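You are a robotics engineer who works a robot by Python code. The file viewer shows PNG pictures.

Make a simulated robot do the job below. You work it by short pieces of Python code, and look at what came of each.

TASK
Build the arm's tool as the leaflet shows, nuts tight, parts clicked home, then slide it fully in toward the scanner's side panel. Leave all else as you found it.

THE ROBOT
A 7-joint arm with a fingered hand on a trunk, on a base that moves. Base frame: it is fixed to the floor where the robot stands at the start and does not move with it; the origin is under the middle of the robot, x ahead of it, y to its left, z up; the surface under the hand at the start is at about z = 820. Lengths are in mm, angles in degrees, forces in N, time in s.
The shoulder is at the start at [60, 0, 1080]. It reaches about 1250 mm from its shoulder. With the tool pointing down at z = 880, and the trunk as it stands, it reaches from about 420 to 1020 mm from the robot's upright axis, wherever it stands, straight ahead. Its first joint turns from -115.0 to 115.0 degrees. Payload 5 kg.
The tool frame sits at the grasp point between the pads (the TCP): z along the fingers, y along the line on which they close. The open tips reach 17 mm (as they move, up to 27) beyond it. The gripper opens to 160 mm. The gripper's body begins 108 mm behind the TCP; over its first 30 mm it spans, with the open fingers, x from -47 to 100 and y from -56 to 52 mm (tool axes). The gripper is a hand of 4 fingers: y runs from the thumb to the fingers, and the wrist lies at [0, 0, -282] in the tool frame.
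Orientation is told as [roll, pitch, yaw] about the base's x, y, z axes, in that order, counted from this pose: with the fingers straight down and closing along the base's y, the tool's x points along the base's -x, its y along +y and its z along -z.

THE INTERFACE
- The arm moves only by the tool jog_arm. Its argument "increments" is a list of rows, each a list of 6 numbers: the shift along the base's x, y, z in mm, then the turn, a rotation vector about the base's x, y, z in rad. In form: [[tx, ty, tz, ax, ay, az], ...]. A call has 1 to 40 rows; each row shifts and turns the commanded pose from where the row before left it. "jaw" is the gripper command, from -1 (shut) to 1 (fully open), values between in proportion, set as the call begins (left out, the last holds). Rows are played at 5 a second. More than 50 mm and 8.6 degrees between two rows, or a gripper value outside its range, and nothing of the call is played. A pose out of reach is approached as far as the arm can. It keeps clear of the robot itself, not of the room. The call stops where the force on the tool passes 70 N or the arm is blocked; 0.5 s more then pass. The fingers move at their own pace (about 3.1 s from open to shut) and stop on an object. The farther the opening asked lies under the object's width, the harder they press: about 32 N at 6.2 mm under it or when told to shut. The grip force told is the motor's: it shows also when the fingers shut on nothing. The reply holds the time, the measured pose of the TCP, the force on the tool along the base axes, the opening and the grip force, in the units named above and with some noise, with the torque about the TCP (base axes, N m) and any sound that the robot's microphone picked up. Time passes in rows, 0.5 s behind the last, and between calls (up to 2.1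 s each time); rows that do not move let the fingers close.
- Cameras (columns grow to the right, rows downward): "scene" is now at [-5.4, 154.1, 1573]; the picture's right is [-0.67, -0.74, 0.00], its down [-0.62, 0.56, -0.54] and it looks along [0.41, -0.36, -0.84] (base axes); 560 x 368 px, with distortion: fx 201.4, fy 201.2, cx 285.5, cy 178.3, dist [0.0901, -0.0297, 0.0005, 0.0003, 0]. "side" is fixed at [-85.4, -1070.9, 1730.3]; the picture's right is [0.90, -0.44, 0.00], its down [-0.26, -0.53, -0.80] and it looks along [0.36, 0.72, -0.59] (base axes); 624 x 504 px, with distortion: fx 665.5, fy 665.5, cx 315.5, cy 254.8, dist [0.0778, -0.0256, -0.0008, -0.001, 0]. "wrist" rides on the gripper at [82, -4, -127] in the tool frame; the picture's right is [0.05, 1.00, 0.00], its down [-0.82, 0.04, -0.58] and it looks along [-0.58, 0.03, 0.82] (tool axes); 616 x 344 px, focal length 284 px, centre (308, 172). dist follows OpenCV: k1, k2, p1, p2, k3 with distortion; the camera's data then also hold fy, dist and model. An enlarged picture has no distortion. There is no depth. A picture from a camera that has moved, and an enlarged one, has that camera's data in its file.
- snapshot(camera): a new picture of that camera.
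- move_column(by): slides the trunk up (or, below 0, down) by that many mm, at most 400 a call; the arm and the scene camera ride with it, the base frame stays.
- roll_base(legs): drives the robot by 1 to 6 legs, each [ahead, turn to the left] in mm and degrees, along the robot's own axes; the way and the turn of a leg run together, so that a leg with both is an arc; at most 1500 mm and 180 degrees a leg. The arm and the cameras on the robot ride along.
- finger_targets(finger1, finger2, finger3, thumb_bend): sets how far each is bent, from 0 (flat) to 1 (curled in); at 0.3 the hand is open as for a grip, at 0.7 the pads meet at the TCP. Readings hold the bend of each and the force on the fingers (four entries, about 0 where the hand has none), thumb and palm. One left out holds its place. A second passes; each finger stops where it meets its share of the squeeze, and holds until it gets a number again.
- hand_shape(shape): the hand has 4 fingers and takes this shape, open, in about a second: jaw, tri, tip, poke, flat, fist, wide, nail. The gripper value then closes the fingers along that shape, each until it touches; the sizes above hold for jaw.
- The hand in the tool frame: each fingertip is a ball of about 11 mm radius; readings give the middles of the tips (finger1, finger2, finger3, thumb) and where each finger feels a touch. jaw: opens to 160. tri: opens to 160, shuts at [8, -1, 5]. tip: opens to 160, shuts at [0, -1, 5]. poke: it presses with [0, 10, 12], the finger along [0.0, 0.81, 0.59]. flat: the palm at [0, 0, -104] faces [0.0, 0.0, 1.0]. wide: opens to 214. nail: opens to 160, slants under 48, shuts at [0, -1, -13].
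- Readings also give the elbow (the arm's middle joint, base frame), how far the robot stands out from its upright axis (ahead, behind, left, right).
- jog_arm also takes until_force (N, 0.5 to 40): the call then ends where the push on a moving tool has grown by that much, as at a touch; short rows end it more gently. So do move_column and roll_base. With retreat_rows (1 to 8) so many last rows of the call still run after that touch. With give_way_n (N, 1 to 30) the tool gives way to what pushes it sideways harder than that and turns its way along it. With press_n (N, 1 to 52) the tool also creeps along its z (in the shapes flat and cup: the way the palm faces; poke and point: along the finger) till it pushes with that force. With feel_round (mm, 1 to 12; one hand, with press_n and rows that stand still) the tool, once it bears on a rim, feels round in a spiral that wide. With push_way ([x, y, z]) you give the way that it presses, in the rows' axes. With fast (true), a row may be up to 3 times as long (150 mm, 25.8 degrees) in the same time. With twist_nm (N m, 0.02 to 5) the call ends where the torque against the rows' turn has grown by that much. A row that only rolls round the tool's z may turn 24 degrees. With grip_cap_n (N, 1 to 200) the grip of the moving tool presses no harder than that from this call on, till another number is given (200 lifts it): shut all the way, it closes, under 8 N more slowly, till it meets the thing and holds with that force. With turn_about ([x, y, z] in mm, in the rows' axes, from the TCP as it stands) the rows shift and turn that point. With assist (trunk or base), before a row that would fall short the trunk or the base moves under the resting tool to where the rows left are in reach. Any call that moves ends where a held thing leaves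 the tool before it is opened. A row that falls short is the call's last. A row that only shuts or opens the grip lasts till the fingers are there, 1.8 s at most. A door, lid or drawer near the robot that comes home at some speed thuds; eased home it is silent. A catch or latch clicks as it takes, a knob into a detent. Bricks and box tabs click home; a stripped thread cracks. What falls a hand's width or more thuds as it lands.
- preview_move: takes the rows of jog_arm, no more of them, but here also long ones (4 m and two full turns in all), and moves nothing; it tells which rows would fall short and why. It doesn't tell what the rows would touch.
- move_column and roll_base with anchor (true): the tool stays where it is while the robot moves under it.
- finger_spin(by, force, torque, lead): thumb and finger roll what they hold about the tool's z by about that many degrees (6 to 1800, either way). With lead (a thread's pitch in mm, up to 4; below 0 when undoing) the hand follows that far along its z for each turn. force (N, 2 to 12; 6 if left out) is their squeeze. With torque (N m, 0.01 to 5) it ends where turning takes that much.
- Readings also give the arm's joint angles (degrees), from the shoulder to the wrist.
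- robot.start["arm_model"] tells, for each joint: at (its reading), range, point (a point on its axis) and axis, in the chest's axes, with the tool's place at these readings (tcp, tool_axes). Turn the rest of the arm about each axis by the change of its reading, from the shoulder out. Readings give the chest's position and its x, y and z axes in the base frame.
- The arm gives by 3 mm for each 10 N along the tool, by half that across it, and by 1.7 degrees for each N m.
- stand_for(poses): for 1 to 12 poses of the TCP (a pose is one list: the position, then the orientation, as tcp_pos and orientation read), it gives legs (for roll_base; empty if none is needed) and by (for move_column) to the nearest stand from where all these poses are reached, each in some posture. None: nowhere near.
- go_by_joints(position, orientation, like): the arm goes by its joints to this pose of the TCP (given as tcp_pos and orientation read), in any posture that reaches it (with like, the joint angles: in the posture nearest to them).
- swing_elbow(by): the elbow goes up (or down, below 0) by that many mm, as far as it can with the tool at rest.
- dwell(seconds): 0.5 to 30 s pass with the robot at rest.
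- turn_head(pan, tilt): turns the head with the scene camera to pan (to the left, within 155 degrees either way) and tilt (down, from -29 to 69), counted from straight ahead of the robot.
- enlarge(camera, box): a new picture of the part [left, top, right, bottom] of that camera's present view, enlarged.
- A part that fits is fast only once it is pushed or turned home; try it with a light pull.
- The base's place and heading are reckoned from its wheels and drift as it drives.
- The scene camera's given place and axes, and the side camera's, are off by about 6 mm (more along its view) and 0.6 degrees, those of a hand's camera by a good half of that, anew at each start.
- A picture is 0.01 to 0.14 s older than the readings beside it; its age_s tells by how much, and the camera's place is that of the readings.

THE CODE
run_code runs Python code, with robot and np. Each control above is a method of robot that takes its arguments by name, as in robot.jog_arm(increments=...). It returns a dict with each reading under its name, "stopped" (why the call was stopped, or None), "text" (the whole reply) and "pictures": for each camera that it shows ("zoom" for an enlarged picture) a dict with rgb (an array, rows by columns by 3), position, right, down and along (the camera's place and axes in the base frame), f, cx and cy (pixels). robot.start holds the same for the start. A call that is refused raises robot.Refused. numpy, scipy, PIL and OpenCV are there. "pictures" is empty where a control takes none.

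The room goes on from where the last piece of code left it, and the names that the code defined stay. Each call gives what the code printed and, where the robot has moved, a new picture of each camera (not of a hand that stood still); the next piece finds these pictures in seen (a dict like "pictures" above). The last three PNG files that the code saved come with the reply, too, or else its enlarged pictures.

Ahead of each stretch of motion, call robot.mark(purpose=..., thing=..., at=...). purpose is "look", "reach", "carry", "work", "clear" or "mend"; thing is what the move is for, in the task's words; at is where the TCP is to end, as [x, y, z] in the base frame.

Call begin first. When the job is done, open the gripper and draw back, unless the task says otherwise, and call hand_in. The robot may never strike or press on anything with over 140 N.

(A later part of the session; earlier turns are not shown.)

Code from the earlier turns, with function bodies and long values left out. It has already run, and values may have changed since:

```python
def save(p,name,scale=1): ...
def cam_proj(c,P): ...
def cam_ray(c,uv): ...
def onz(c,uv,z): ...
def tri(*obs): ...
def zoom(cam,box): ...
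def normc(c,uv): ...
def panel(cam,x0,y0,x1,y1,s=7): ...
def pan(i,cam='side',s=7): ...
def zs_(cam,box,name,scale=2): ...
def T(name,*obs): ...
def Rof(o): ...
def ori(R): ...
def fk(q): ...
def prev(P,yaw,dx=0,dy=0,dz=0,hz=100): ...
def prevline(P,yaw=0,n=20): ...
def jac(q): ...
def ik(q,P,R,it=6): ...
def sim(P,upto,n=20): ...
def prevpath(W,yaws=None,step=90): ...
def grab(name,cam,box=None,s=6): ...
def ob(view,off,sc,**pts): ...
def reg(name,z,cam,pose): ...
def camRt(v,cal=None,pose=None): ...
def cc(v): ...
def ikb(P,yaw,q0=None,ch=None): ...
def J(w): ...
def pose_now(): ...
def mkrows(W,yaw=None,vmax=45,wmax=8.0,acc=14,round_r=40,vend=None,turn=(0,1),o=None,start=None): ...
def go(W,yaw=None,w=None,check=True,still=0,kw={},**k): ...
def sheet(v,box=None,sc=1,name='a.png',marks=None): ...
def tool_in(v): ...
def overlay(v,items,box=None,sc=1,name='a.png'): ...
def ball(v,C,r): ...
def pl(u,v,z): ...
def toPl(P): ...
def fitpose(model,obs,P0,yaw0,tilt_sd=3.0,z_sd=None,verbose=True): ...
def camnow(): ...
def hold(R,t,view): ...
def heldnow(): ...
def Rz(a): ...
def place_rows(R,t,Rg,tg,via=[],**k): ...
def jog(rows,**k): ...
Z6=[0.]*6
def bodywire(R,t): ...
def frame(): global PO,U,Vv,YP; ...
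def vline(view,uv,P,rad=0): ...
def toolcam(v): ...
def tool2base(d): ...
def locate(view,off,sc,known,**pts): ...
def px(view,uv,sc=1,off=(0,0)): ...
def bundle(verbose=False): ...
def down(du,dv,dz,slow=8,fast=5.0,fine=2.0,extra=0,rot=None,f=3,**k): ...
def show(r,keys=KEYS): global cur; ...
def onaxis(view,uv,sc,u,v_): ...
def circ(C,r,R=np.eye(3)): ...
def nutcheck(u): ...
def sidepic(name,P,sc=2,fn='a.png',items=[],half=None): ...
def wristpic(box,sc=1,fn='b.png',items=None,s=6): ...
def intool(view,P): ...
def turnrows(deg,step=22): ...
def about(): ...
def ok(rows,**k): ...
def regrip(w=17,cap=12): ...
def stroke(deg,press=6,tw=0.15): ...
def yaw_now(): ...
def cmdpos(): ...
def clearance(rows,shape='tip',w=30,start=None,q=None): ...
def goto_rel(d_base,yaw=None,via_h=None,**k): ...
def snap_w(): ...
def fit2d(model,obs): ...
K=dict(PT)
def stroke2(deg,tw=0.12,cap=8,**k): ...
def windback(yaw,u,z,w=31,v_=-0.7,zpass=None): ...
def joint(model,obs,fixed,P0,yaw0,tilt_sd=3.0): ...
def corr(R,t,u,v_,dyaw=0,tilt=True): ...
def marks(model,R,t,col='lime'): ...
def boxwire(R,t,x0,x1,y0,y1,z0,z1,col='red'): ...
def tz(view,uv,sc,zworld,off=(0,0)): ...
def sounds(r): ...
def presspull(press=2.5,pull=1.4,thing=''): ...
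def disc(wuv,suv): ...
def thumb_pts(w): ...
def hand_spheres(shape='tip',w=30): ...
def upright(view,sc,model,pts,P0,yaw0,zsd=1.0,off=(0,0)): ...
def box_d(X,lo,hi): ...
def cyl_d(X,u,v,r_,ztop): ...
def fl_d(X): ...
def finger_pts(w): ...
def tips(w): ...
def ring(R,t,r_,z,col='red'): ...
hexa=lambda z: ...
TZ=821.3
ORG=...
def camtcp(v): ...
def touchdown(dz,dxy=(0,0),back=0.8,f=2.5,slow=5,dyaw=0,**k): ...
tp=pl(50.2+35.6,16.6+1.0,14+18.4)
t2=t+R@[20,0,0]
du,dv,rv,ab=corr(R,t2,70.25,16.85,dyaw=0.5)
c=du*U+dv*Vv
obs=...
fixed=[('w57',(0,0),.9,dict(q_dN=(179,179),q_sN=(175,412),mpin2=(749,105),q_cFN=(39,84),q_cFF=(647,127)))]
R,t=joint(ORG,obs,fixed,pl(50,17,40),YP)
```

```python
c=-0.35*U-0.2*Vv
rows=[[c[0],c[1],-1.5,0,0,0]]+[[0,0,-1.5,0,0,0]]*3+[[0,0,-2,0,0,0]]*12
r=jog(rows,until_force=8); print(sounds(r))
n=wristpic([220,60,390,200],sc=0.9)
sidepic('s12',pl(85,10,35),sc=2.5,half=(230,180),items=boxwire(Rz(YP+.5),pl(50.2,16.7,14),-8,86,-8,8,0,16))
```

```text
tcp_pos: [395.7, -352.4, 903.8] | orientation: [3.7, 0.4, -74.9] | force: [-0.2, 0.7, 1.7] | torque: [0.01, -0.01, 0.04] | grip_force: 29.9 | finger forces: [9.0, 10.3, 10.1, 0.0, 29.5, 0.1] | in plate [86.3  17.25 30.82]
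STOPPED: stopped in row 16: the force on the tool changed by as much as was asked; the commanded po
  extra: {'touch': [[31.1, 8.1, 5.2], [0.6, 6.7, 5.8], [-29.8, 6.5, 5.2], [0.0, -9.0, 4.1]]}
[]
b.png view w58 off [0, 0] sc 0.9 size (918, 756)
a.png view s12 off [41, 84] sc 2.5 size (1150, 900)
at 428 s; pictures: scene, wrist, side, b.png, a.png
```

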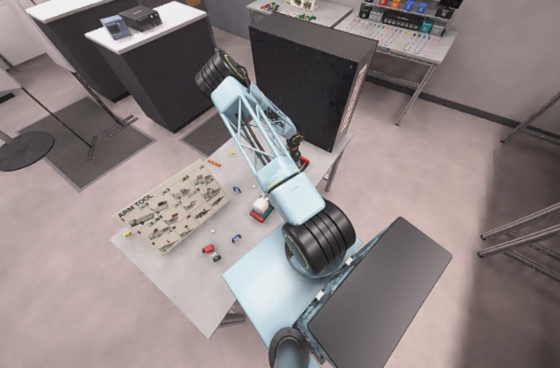

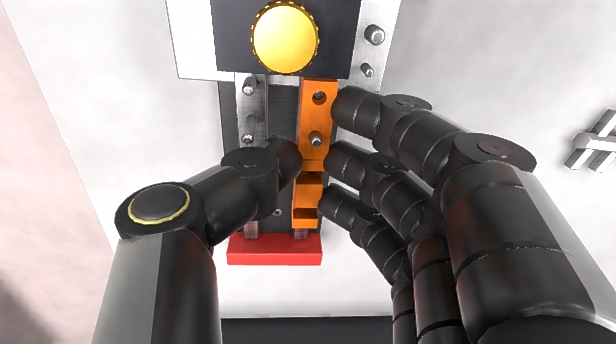

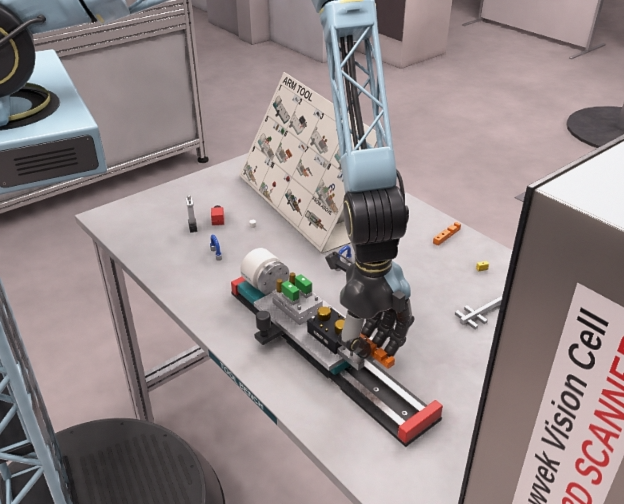

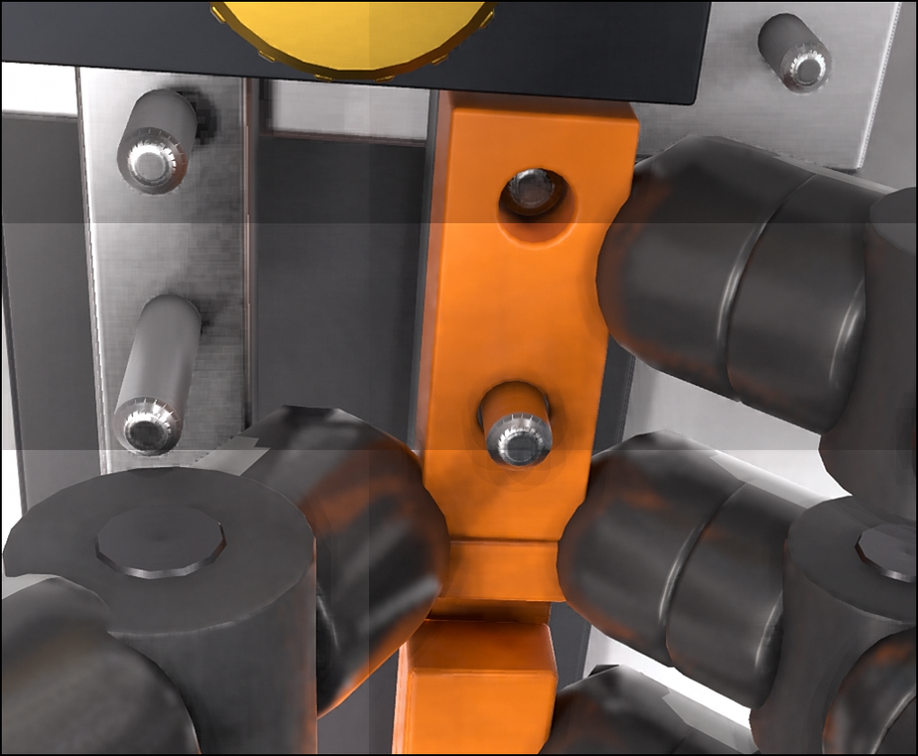

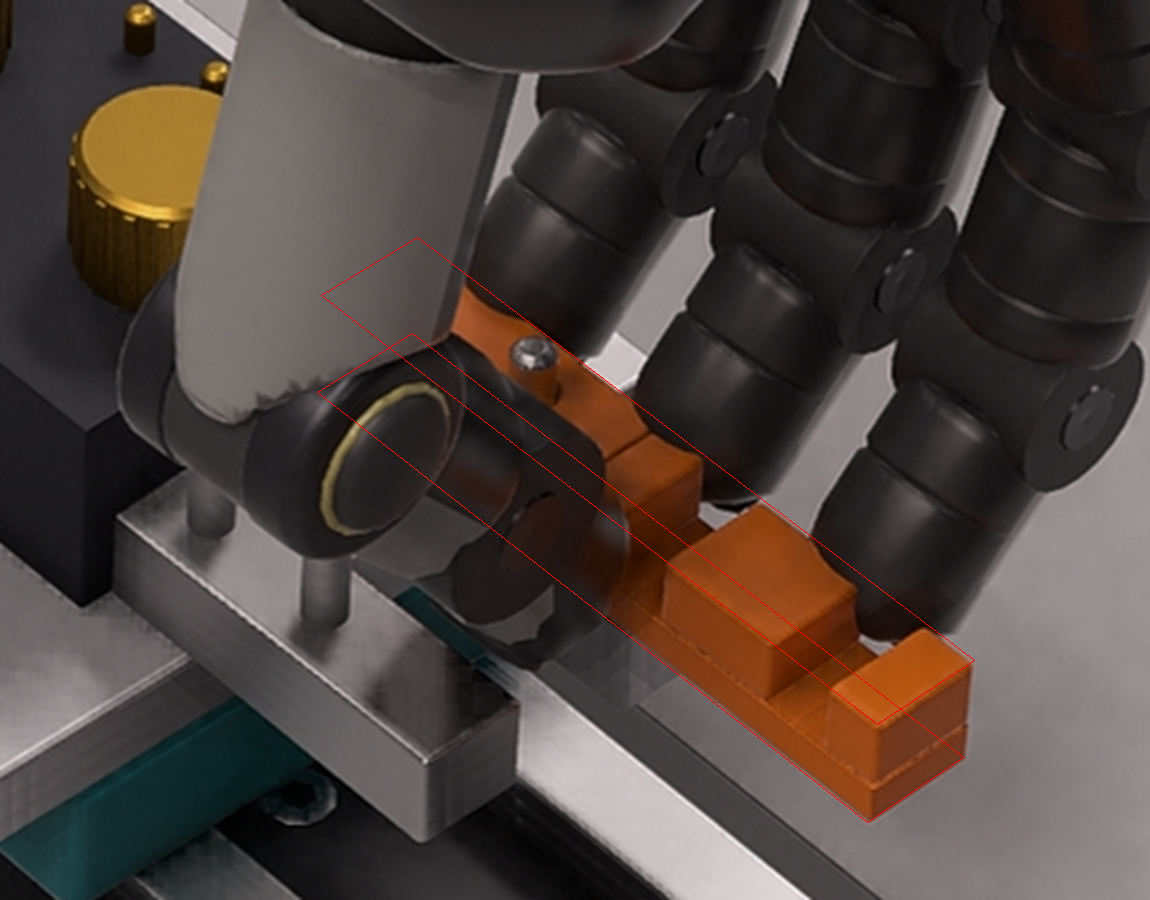

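```python
robot.mark(purpose='work',thing='first orange finger',at=[float(x) for x in cur['tcp_pos']])
r=jog([[0,0,-2.2,0,0,0],[0,0,-2.2,0,0,0],Z6,Z6]); print(sounds(r))
F=r['mean force'][2]*0.3
r=jog([[0,0,F*.6+.8,0,0,0],[0,0,F*.4+.8,0,0,0],Z6,Z6,Z6]); print(sounds(r))
```

```text
tcp_pos: [396.4, -350.8, 904.1] | orientation: [3.8, 0.3, -74.9] | force: [-0.7, 1.3, 10.8] | torque: [0.03, 0.03, -0.01] | grip_force: 29.8 | finger forces: [9.7, 10.8, 10.6, 0.0, 30.9, 0.0] | in plate [84.9  18.3  31.12]
  extra: {'mean force': [0.05, 0.65, 10.81], 'touch': [[30.8, 8.6, 5.8], [-0.2, 7.1, 5.0], [-29.4, 5.9, 5.4], [0.1, -9.4, 4.4]]}
[]
tcp_pos: [397.0, -352.0, 903.9] | orientation: [3.7, 0.5, -74.9] | force: [0.6, 2.7, 1.0] | torque: [0.01, 0.01, -0.03] | grip_force: 30.4 | finger forces: [9.5, 10.5, 9.8, 0.0, 28.7, 0.1] | in plate [86.2  18.61 30.92]
  extra: {'mean force': [0.66, 1.24, 1.14], 'touch': [[31.3, 8.2, 5.0], [0.2, 7.3, 4.9], [-29.8, 5.4, 5.0], [0.1, -9.5, 4.2]]}
[]
at 430 s; pictures: scene, wrist, side
```

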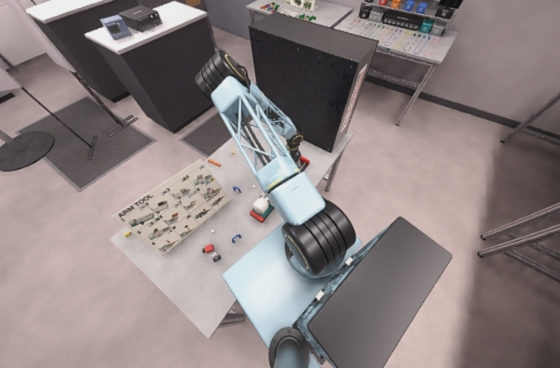

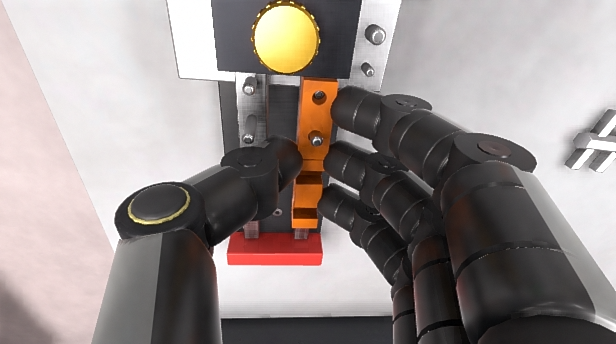

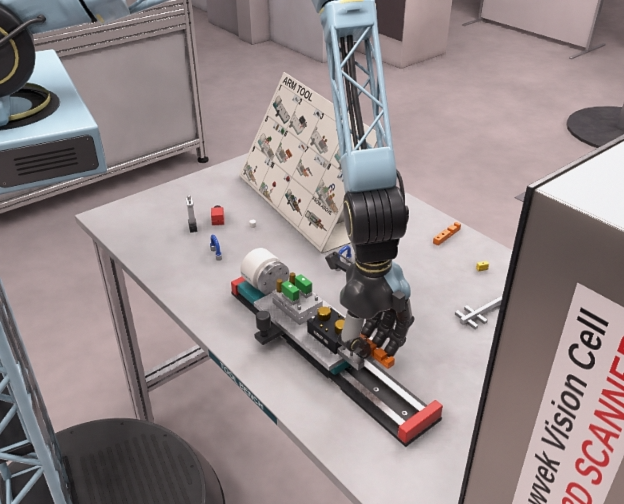

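```python
yo=20.7; O2=np.array([758.5,-55,TZ]); Rg=Rof([0,0,yo]); tg=O2+Rz(yo)@[35.5,0,18.5]-Rg@np.array([0,-1.0,0])
p0=np.array(cur['tcp_pos']); W=[p0+[0,0,55],p0*.5+tg*.5+[0,-30,95],tg+[0,0,85],tg+[0,0,38]]
rows=mkrows(W,yo,o=[0,0],turn=(0.12,0.85),round_r=35); c=clearance(rows,'jaw',w=20); t_=robot.preview_move(increments=rows+[[0,0,-40,0,0,0]])['text']; print(t_[:300])
if c>25 and 'every row' in t_:
    robot.mark(purpose='clear',thing='first orange finger',at=[float(x) for x in p0])
    jog([Z6],jaw=J(19.5))
    robot.mark(purpose='reach',thing='second orange finger',at=[float(x) for x in tg])
    go(W,yo,o=[0,0],turn=(0.12,0.85),round_r=35); print(cur['joint angles'])
    n=wristpic([260,20,360,180],sc=1.0)
    sidepic('s12',pl(85,10,35),sc=2.5,half=(230,180))
```

```text
clear {('hand', 'leaflet'): (104, 14), ('arm', 'leaflet'): (99, 18)} q end [ -13.   86.  -37.   53. -132.  -54.   46.]
every row is in reach
fingertips at the last pose, as now bent (base frame): [[757.0, -37.0, 832.0], [785.0, -27.0, 832.0], [813.0, -17.0, 832.0], [797.0, -58.0, 835.0]]
tcp_pos: [396.9, -352.3, 903.7] | orientation: [3.7, 0.5, -74.9] | force: [-0.3, 0.2, -0.3] | torque: [0.0, 0.01, -0.01] | grip_force: 0.1 | finger forces: [0.0, 0.0, 0.1, 0.0, 0.0, 0.0] | in plate [86.47 18.45 30.72]
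  extra: {'mean force': [0.46, 0.81, 0.72]}
tcp_pos: [790.8, -40.3, 878.2] | orientation: [0.0, -0.3, 20.8] | force: [-0.3, -0.8, 0.0] | torque: [0.03, -0.05, 0.0] | grip_force: 0.1 | finger forces: [0.0, 0.0, 0.0, 0.0, 0.1, 0.0] | in plate [-128.66  472.56    5.22]
[-13.4, 85.8, -37.5, 53.7, -130.9, -53.3, 44.9]
b.png view w59 off [0, 0] sc 1.0 size (600, 960)
a.png view s12 off [41, 84] sc 2.5 size (1150, 900)
at 436 s; pictures: scene, wrist, side, b.png, a.png
```

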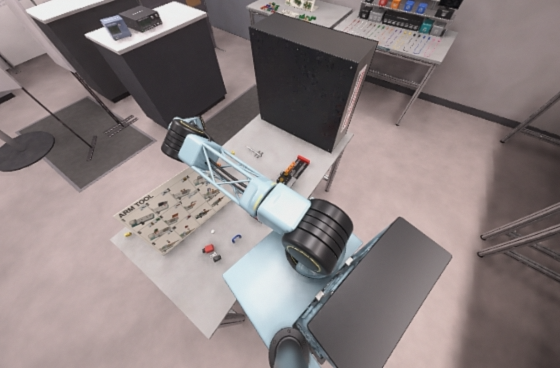

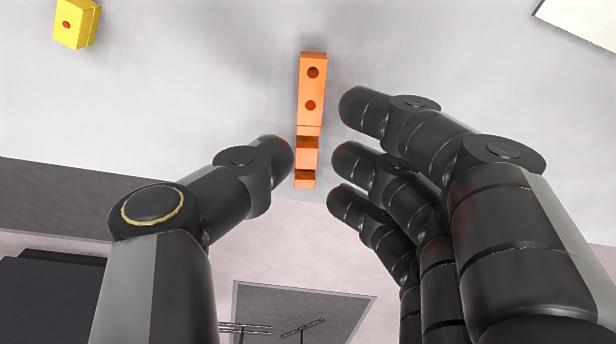

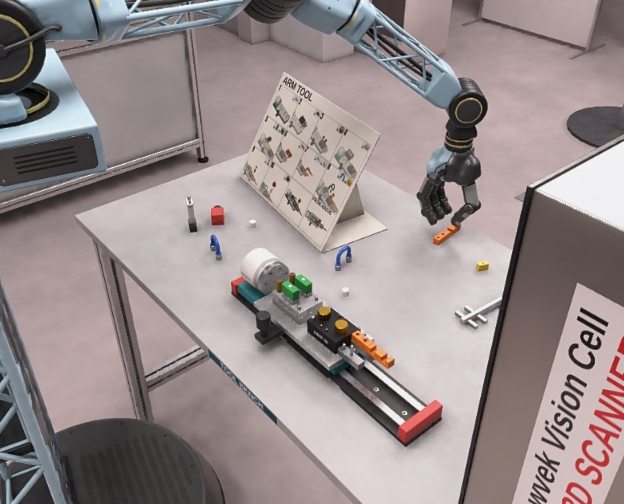

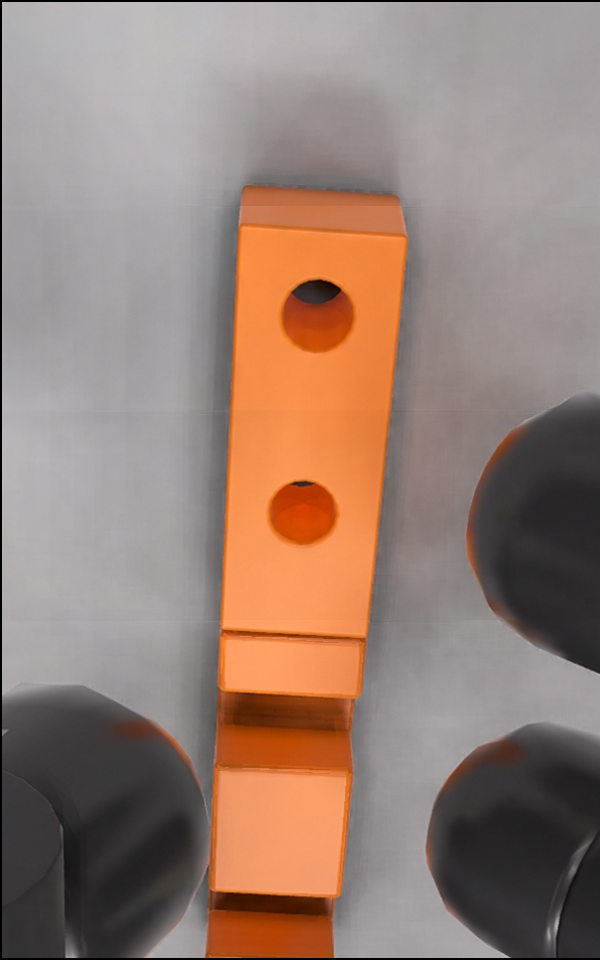

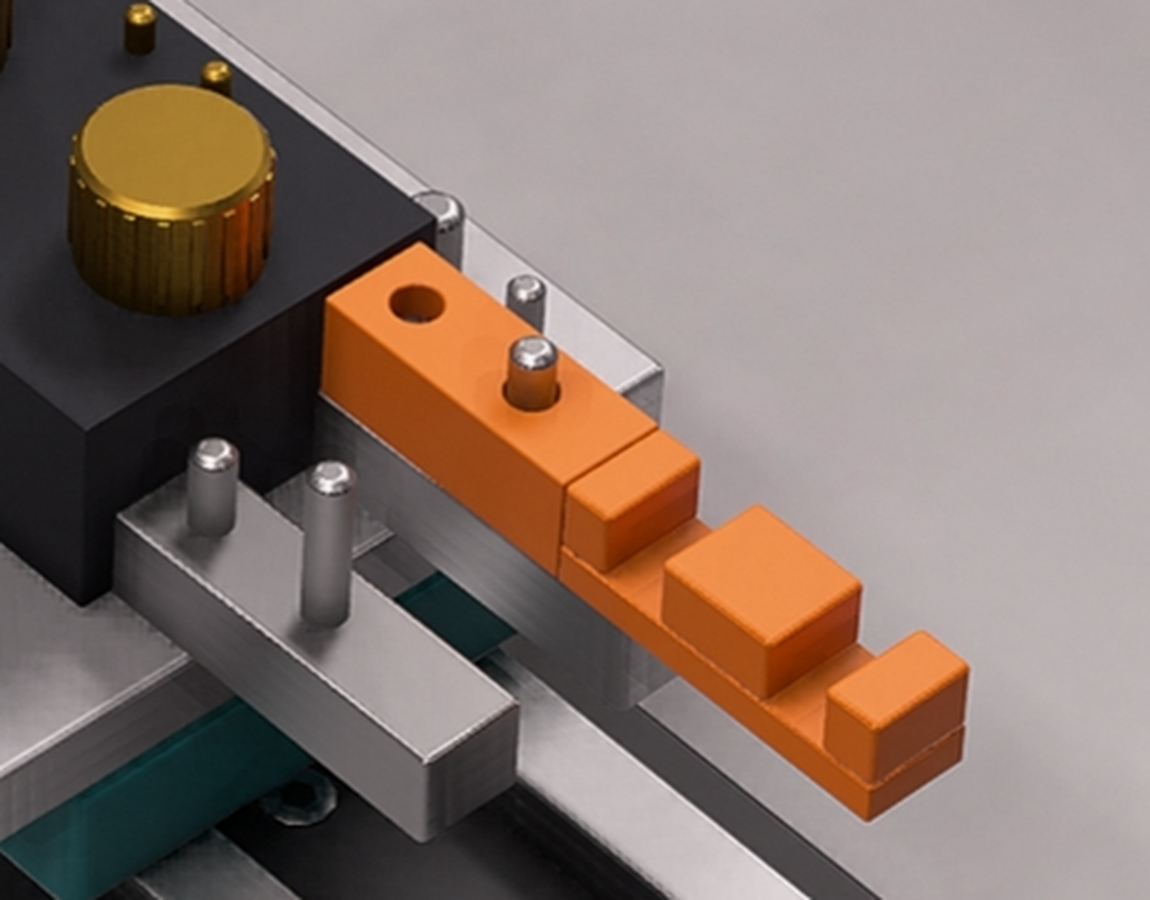

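```python
x=upright('w59',1,ORG,dict(h1=(317,315),h2=(303,512),tRN=(238,224),tRF=(408,235),bRN=(243,186),bRF=(399,196),jN=(220,630),jF=(367,637),s2aN=(210,891),s2aF=(341,898)),O2,yo)
tc=camtcp('w59'); g=x[:3]+Rz(x[3])@[35.0,0,0]-Rof([0,0,x[3]])@np.array([0,-1.0,0]); d=g-tc; print('offset',d,'dyaw',x[3]-cur['orientation'][2])
n=wristpic([30,0,130,57],sc=1.5,fn='a.png')
robot.mark(purpose='reach',thing='second orange finger',at=[float(a) for a in np.array(cur['tcp_pos'])+[d[0],d[1],-39]])
r=touchdown(cur['tcp_pos'][2]-839,d[:2],dyaw=x[3]-cur['orientation'][2],jaw=J(30))
n=wristpic([260,50,370,200],sc=1.0)
```

```text
pose [758.19 -55.07 818.9   20.36] res [0.0, 1.0, 0.0, -1.0, 1.0, 0.0, -0.0, 0.0, -1.0, -2.0, -0.0, -1.0, 1.0, 1.0, 0.0, 2.0, -1.0, 1.0, 0.0, 1.0]
offset [  0.64  -1.56 -59.3 ] dyaw -0.4364044091949246
a.png view w60 off [0, 0] sc 1.5 size (900, 513)
tcp_pos: [789.1, -42.6, 838.3] | orientation: [-0.2, -0.2, 20.3] | force: [-0.6, 0.3, 0.2] | torque: [0.01, -0.03, 0.01] | grip_force: 0.0 | finger forces: [0.2, 0.0, 0.0, 0.0, 0.5, 0.0] | in plate [-126.81  470.38  -34.68]
  extra: {'touch': [None, None, None, [8.8, -31.5, 19.1]], 'a touch in row 14; it went on from row 15': ''}
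b.png view w61 off [0, 0] sc 1.0 size (659, 899)
at 439 s; pictures: scene, wrist, side, a.png, b.png
```

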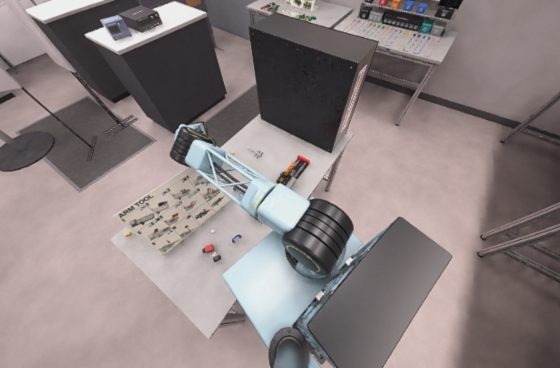

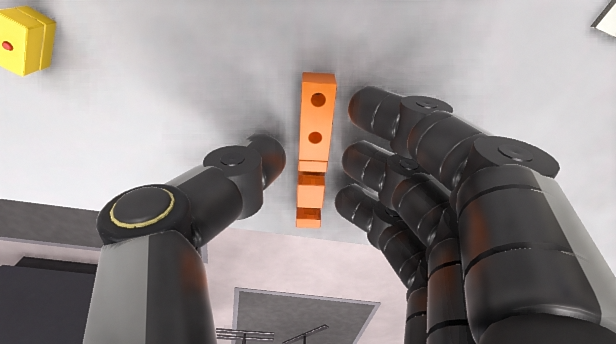

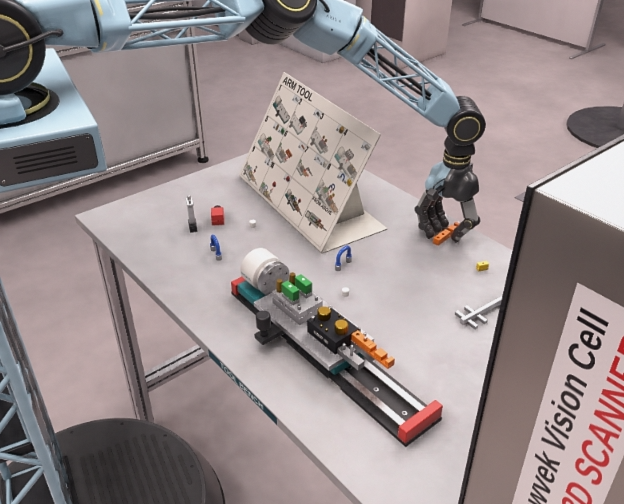

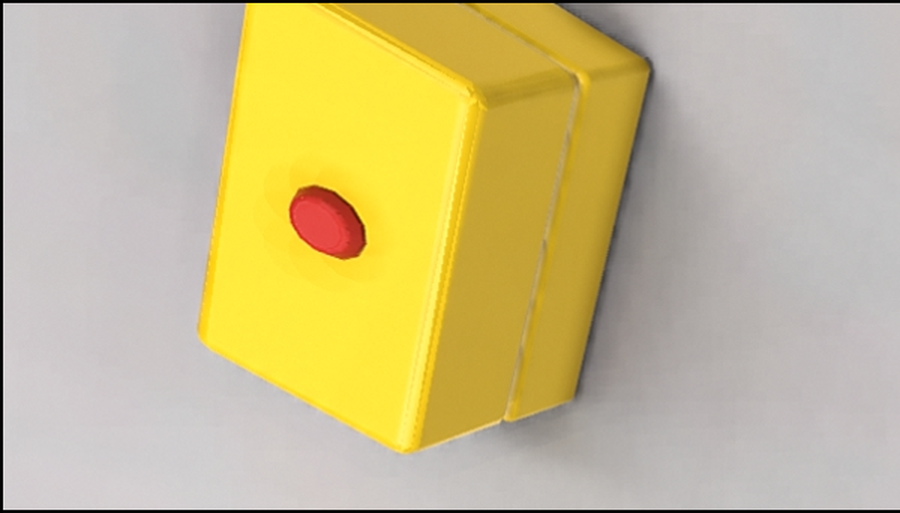

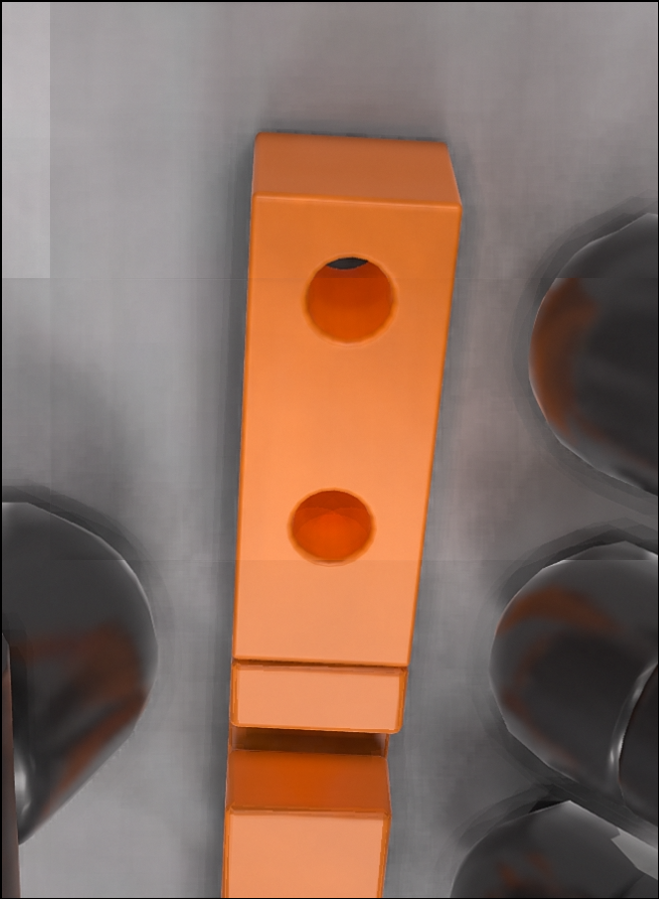

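```python
robot.mark(purpose='reach',thing='second orange finger',at=[float(x) for x in cur['tcp_pos']])
r=jog([[0,0,0.7,0,0,0],Z6,Z6,Z6,Z6],jaw=-1,grip_cap_n=30); print(r['gripper_width'],r['fingertips'])
tp=pl(50.25+34.5,-16.2+0.5,14+17.6); p0=np.array(cur['tcp_pos'])
W=[p0+[0,0,70],p0*.5+tp*.5+[0,-25,100],tp+[0,0,62],tp+[0,0,27]]
rows=mkrows(W,YP+1.2,o=[3,0],turn=(0.15,0.85),round_r=35); c=clearance(rows,'jaw',w=14)
if r['finger forces'][4]>12 and c>25:
    robot.mark(purpose='carry',thing='second orange finger',at=[float(x) for x in tp])
    r=go(W,YP+1.2,o=[3,0],turn=(0.15,0.85),round_r=35); print(cur['joint angles'])
    n=wristpic([270,20,440,240],sc=0.85)
    sidepic('s12',pl(85,-16,35),sc=2.5,half=(230,180))
```

```text
tcp_pos: [791.0, -42.5, 839.2] | orientation: [-0.2, -0.3, 20.3] | force: [0.8, 0.5, 0.0] | torque: [0.0, 0.0, -0.02] | grip_force: 30.6 | finger forces: [9.2, 9.0, 9.0, 0.0, 27.2, 0.1] | in plate [-126.47  472.26  -33.78]
  extra: {'mean force': [-0.07, 0.06, 0.1], 'touch': [[30.1, 9.0, 6.2], [0.4, 7.9, 6.6], [-30.0, 8.0, 6.2], [0.0, -8.5, 3.9]]}
11.5 [[29.6, 16.7, 6.4], [0.1, 16.4, 6.5], [-30.1, 16.2, 6.5], [-0.7, -17.0, 3.4]]
clear {('hand', 'leaflet'): (104, 4), ('arm', 'leaflet'): (76, 0)} q end [  7.  66. -41. 115. -92. -39.  55.]
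tcp_pos: [364.2, -358.3, 932.3] | orientation: [2.9, 0.0, -75.5] | force: [0.0, 0.4, -0.3] | torque: [-0.01, 0.03, -0.03] | grip_force: 29.5 | finger forces: [9.9, 9.9, 9.6, 0.0, 29.4, 0.0] | in plate [ 84.94 -14.77  59.32]
  extra: {'touch': [[30.0, 8.0, 7.2], [0.5, 8.3, 5.5], [-30.4, 8.0, 6.8], [0.3, -7.7, 3.4]]}
[6.0, 66.6, -41.1, 115.2, -92.3, -39.0, 55.0]
b.png view w62 off [0, 0] sc 0.85 size (867, 1122)
a.png view s12 off [42, 82] sc 2.5 size (1150, 900)
at 445 s; pictures: scene, wrist, side, b.png, a.png
```

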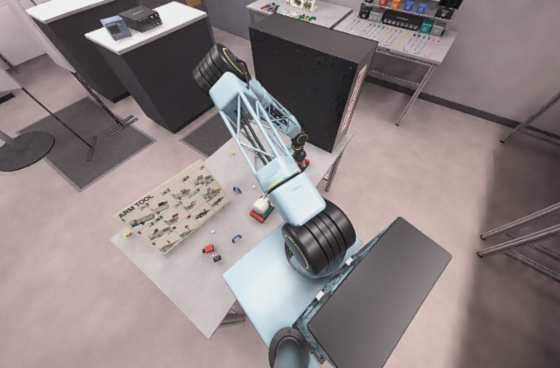

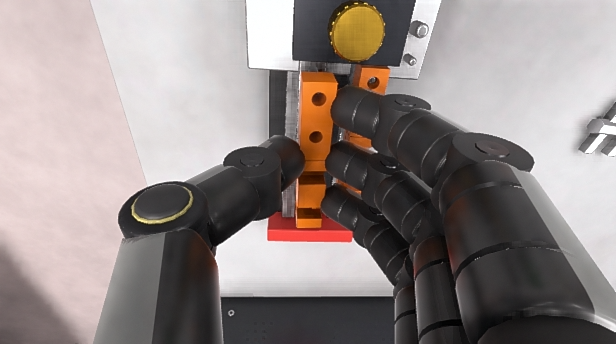

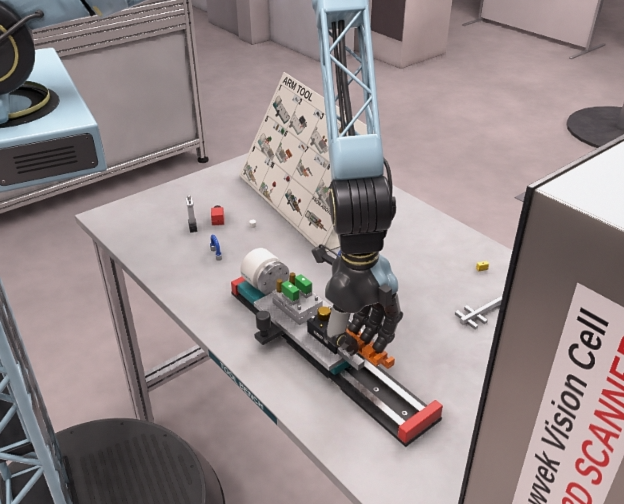

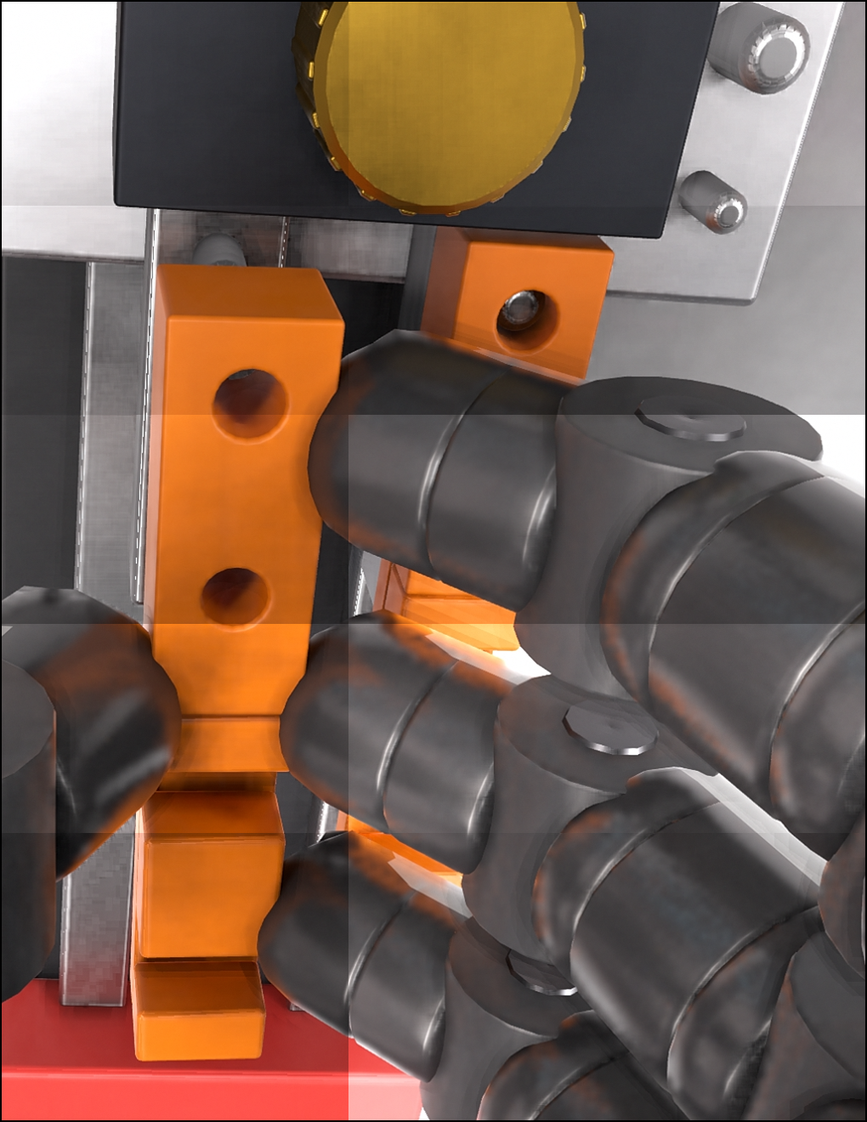

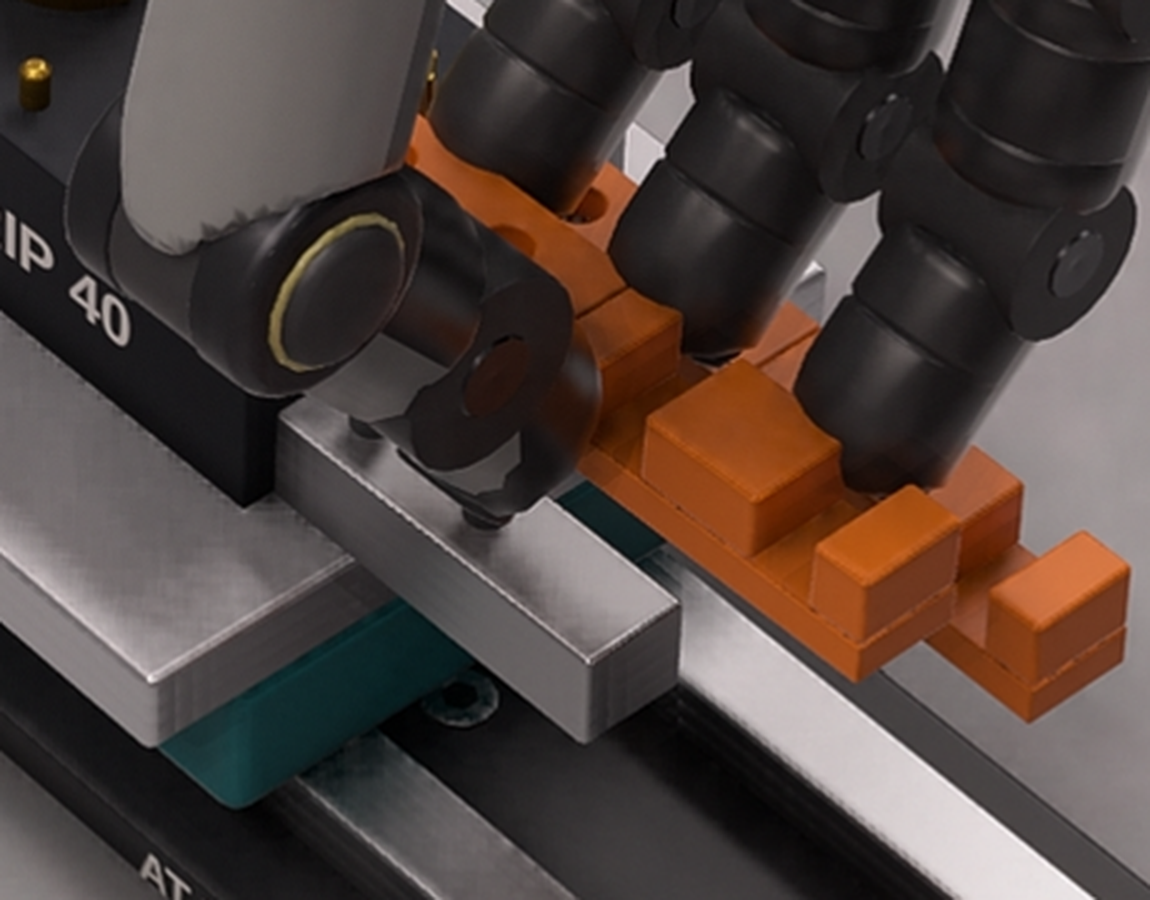

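```python
obs=[('w62',(0,0),.85,dict(h1=(250,406),h2=(236,599),tRN=(168,316),tRF=(345,321),bRN=(159,264),bRF=(319,269),tFN=(136,1059),tFF=(262,1059),s2aN=(141,958),s2bN=(138,1014),s2bF=(266,1013),s1bN=(146,839),s1bF=(284,838))),
     ('s12',(42,82),2.5,dict(bFN=(857,682),bFF=(950,620),tFN=(866,586),tFF=(962,523),s2bF=(912,483),s2bN=(815,545),s2aN=(757,501),s1bF=(741,359),s1bN=(645,418)))]
fixed=[('w62',(0,0),.85,dict(q_dF=(520,305),mpin2=(730,215),mpin1=(778,56),q_cFN=(115,204),q_cFF=(662,237)))]
R,t=joint(ORG,obs,fixed,pl(50,-16,42),YP); print('hole2 bottom',toPl(t+R@[20,0,0]))
t2=t+R@[20,0,0]; print(corr(R,t2,70.35,-16.1,dyaw=0.6))
```

```text
in plate [ 51.12 -16.56  41.59] dyaw 1.55 tilt [-0.21  1.28] sd [0.12 0.14 0.26 0.24 0.32 0.09] cam [-0.85  0.9   2.27]
 res {'w62:s1bF': [2.8, 3.0], 's12:bFN': [-1.1, 2.0], 's12:tFF': [0.9, -1.2], 's12:s1bF': [1.2, -1.3]}
hole2 bottom [ 71.11 -16.01  41.55]
(np.float64(-0.7627189590073016), np.float64(-0.08527510578618802), array([ 0.  , -0.02, -0.02]), [-4.3357437279073, 13.19057517110059, -17.76931784955866])
at 445 s; pictures: none, as the robot has not moved
```

```python
du,dv,rv,ab=corr(R,t2,70.3,-16.1,dyaw=0.6); c=du*U+dv*Vv
rows=[[c[0]/2,c[1]/2,-0.8,*(rv/2)]]*2+[[0,0,-1.2,0,0,0]]*4+[[0,0,-1.9,0,0,0]]*4
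r=jog(rows,until_force=5,turn_about=ab); print(sounds(r))
n=wristpic([270,20,440,240],sc=0.85)
sidepic('s12',pl(85,-16,35),sc=2.5,half=(230,180))
```

```text
tcp_pos: [362.7, -357.4, 919.7] | orientation: [4.2, 0.1, -76.7] | force: [0.2, -0.9, -0.6] | torque: [-0.01, -0.06, 0.02] | grip_force: 29.8 | finger forces: [10.0, 9.3, 9.5, 0.1, 28.4, 0.0] | in plate [ 83.73 -16.02  46.72]
  extra: {'touch': [[29.8, 7.3, 5.9], [-0.8, 7.8, 4.7], [-29.8, 8.1, 5.7], [0.1, -8.0, 3.4]]}
[]
b.png view w63 off [0, 0] sc 0.85 size (867, 1122)
a.png view s12 off [42, 82] sc 2.5 size (1150, 900)
at 448 s; pictures: scene, wrist, side, b.png, a.png
```

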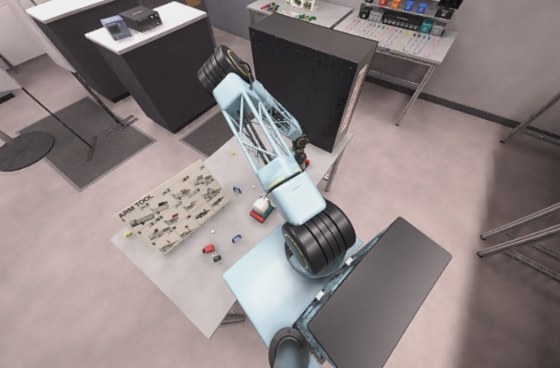

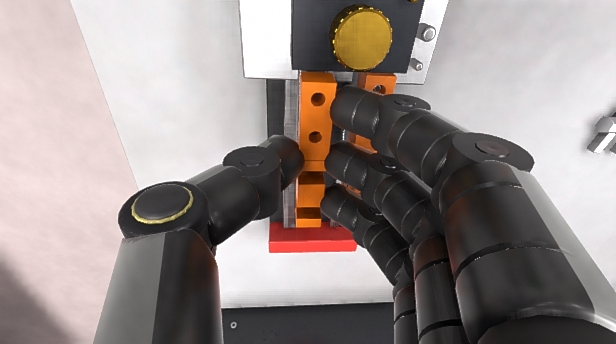

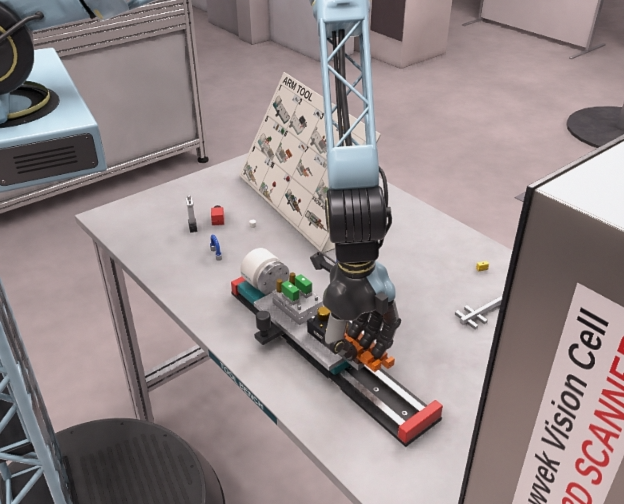

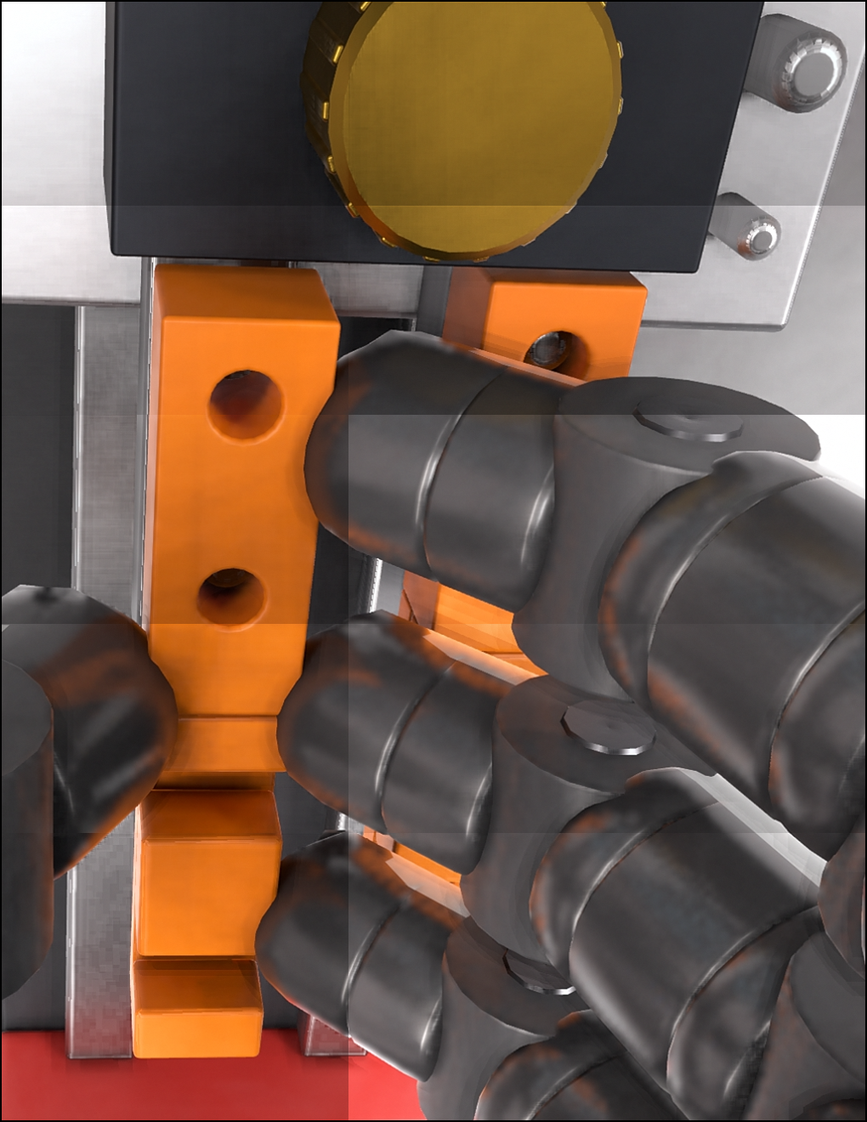

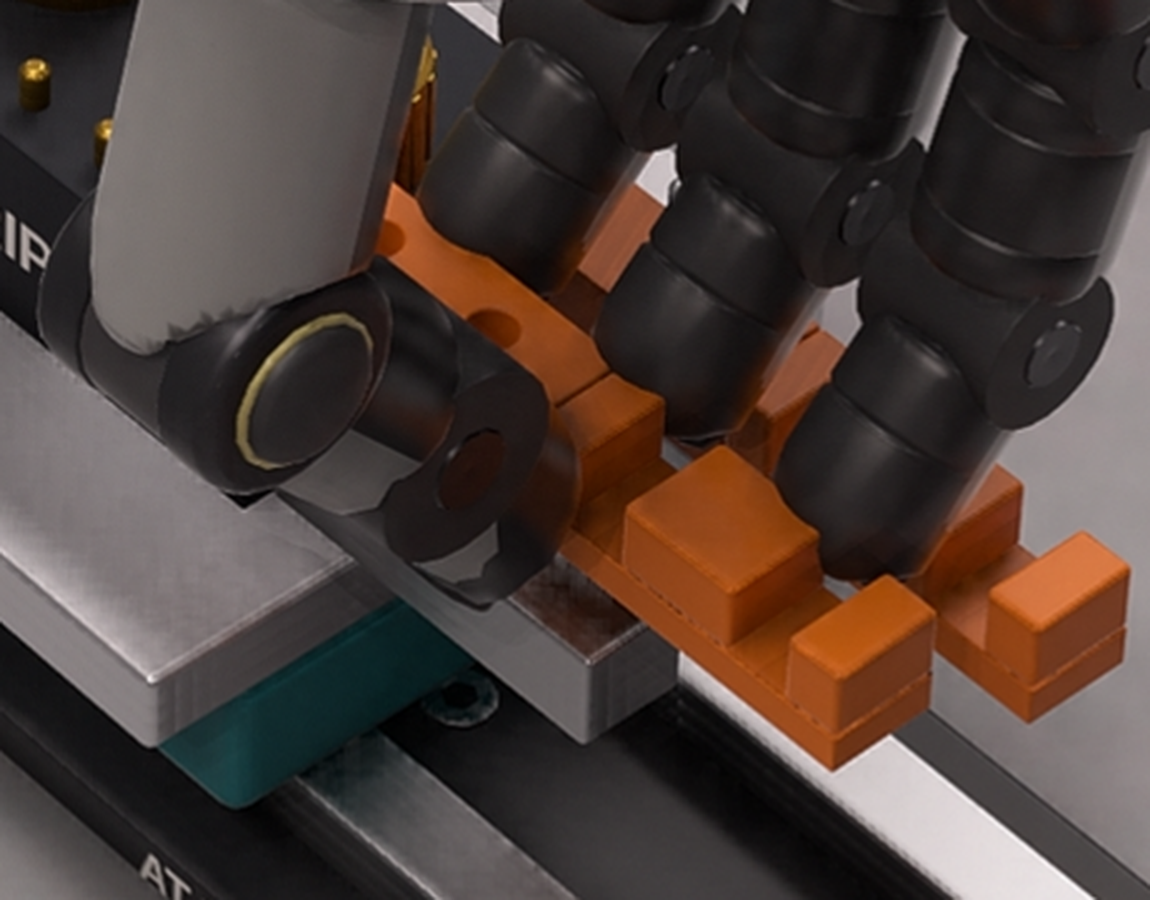

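```python
r=jog([[0,0,-1.0,0,0,0]]*7,until_force=2.5); print(sounds(r))
sidepic('s12',pl(85,-16,35),sc=2.5,half=(230,180))
```

```text
tcp_pos: [362.1, -358.8, 918.3] | orientation: [4.2, 0.1, -76.7] | force: [-0.1, -1.1, 0.0] | torque: [-0.01, 0.01, 0.02] | grip_force: 30.2 | finger forces: [9.7, 9.3, 9.5, 0.0, 28.3, 0.1] | in plate [ 84.95 -16.92  45.32]
STOPPED: stopped in row 3: the force on the tool changed by as much as was asked; the commanded pos
  extra: {'touch': [[30.1, 7.0, 4.8], [0.1, 8.5, 5.6], [-30.1, 8.1, 5.8], [0.0, -7.9, 3.6]]}
[]
a.png view s12 off [42, 82] sc 2.5 size (1150, 900)
at 449 s; pictures: scene, wrist, side, a.png
```

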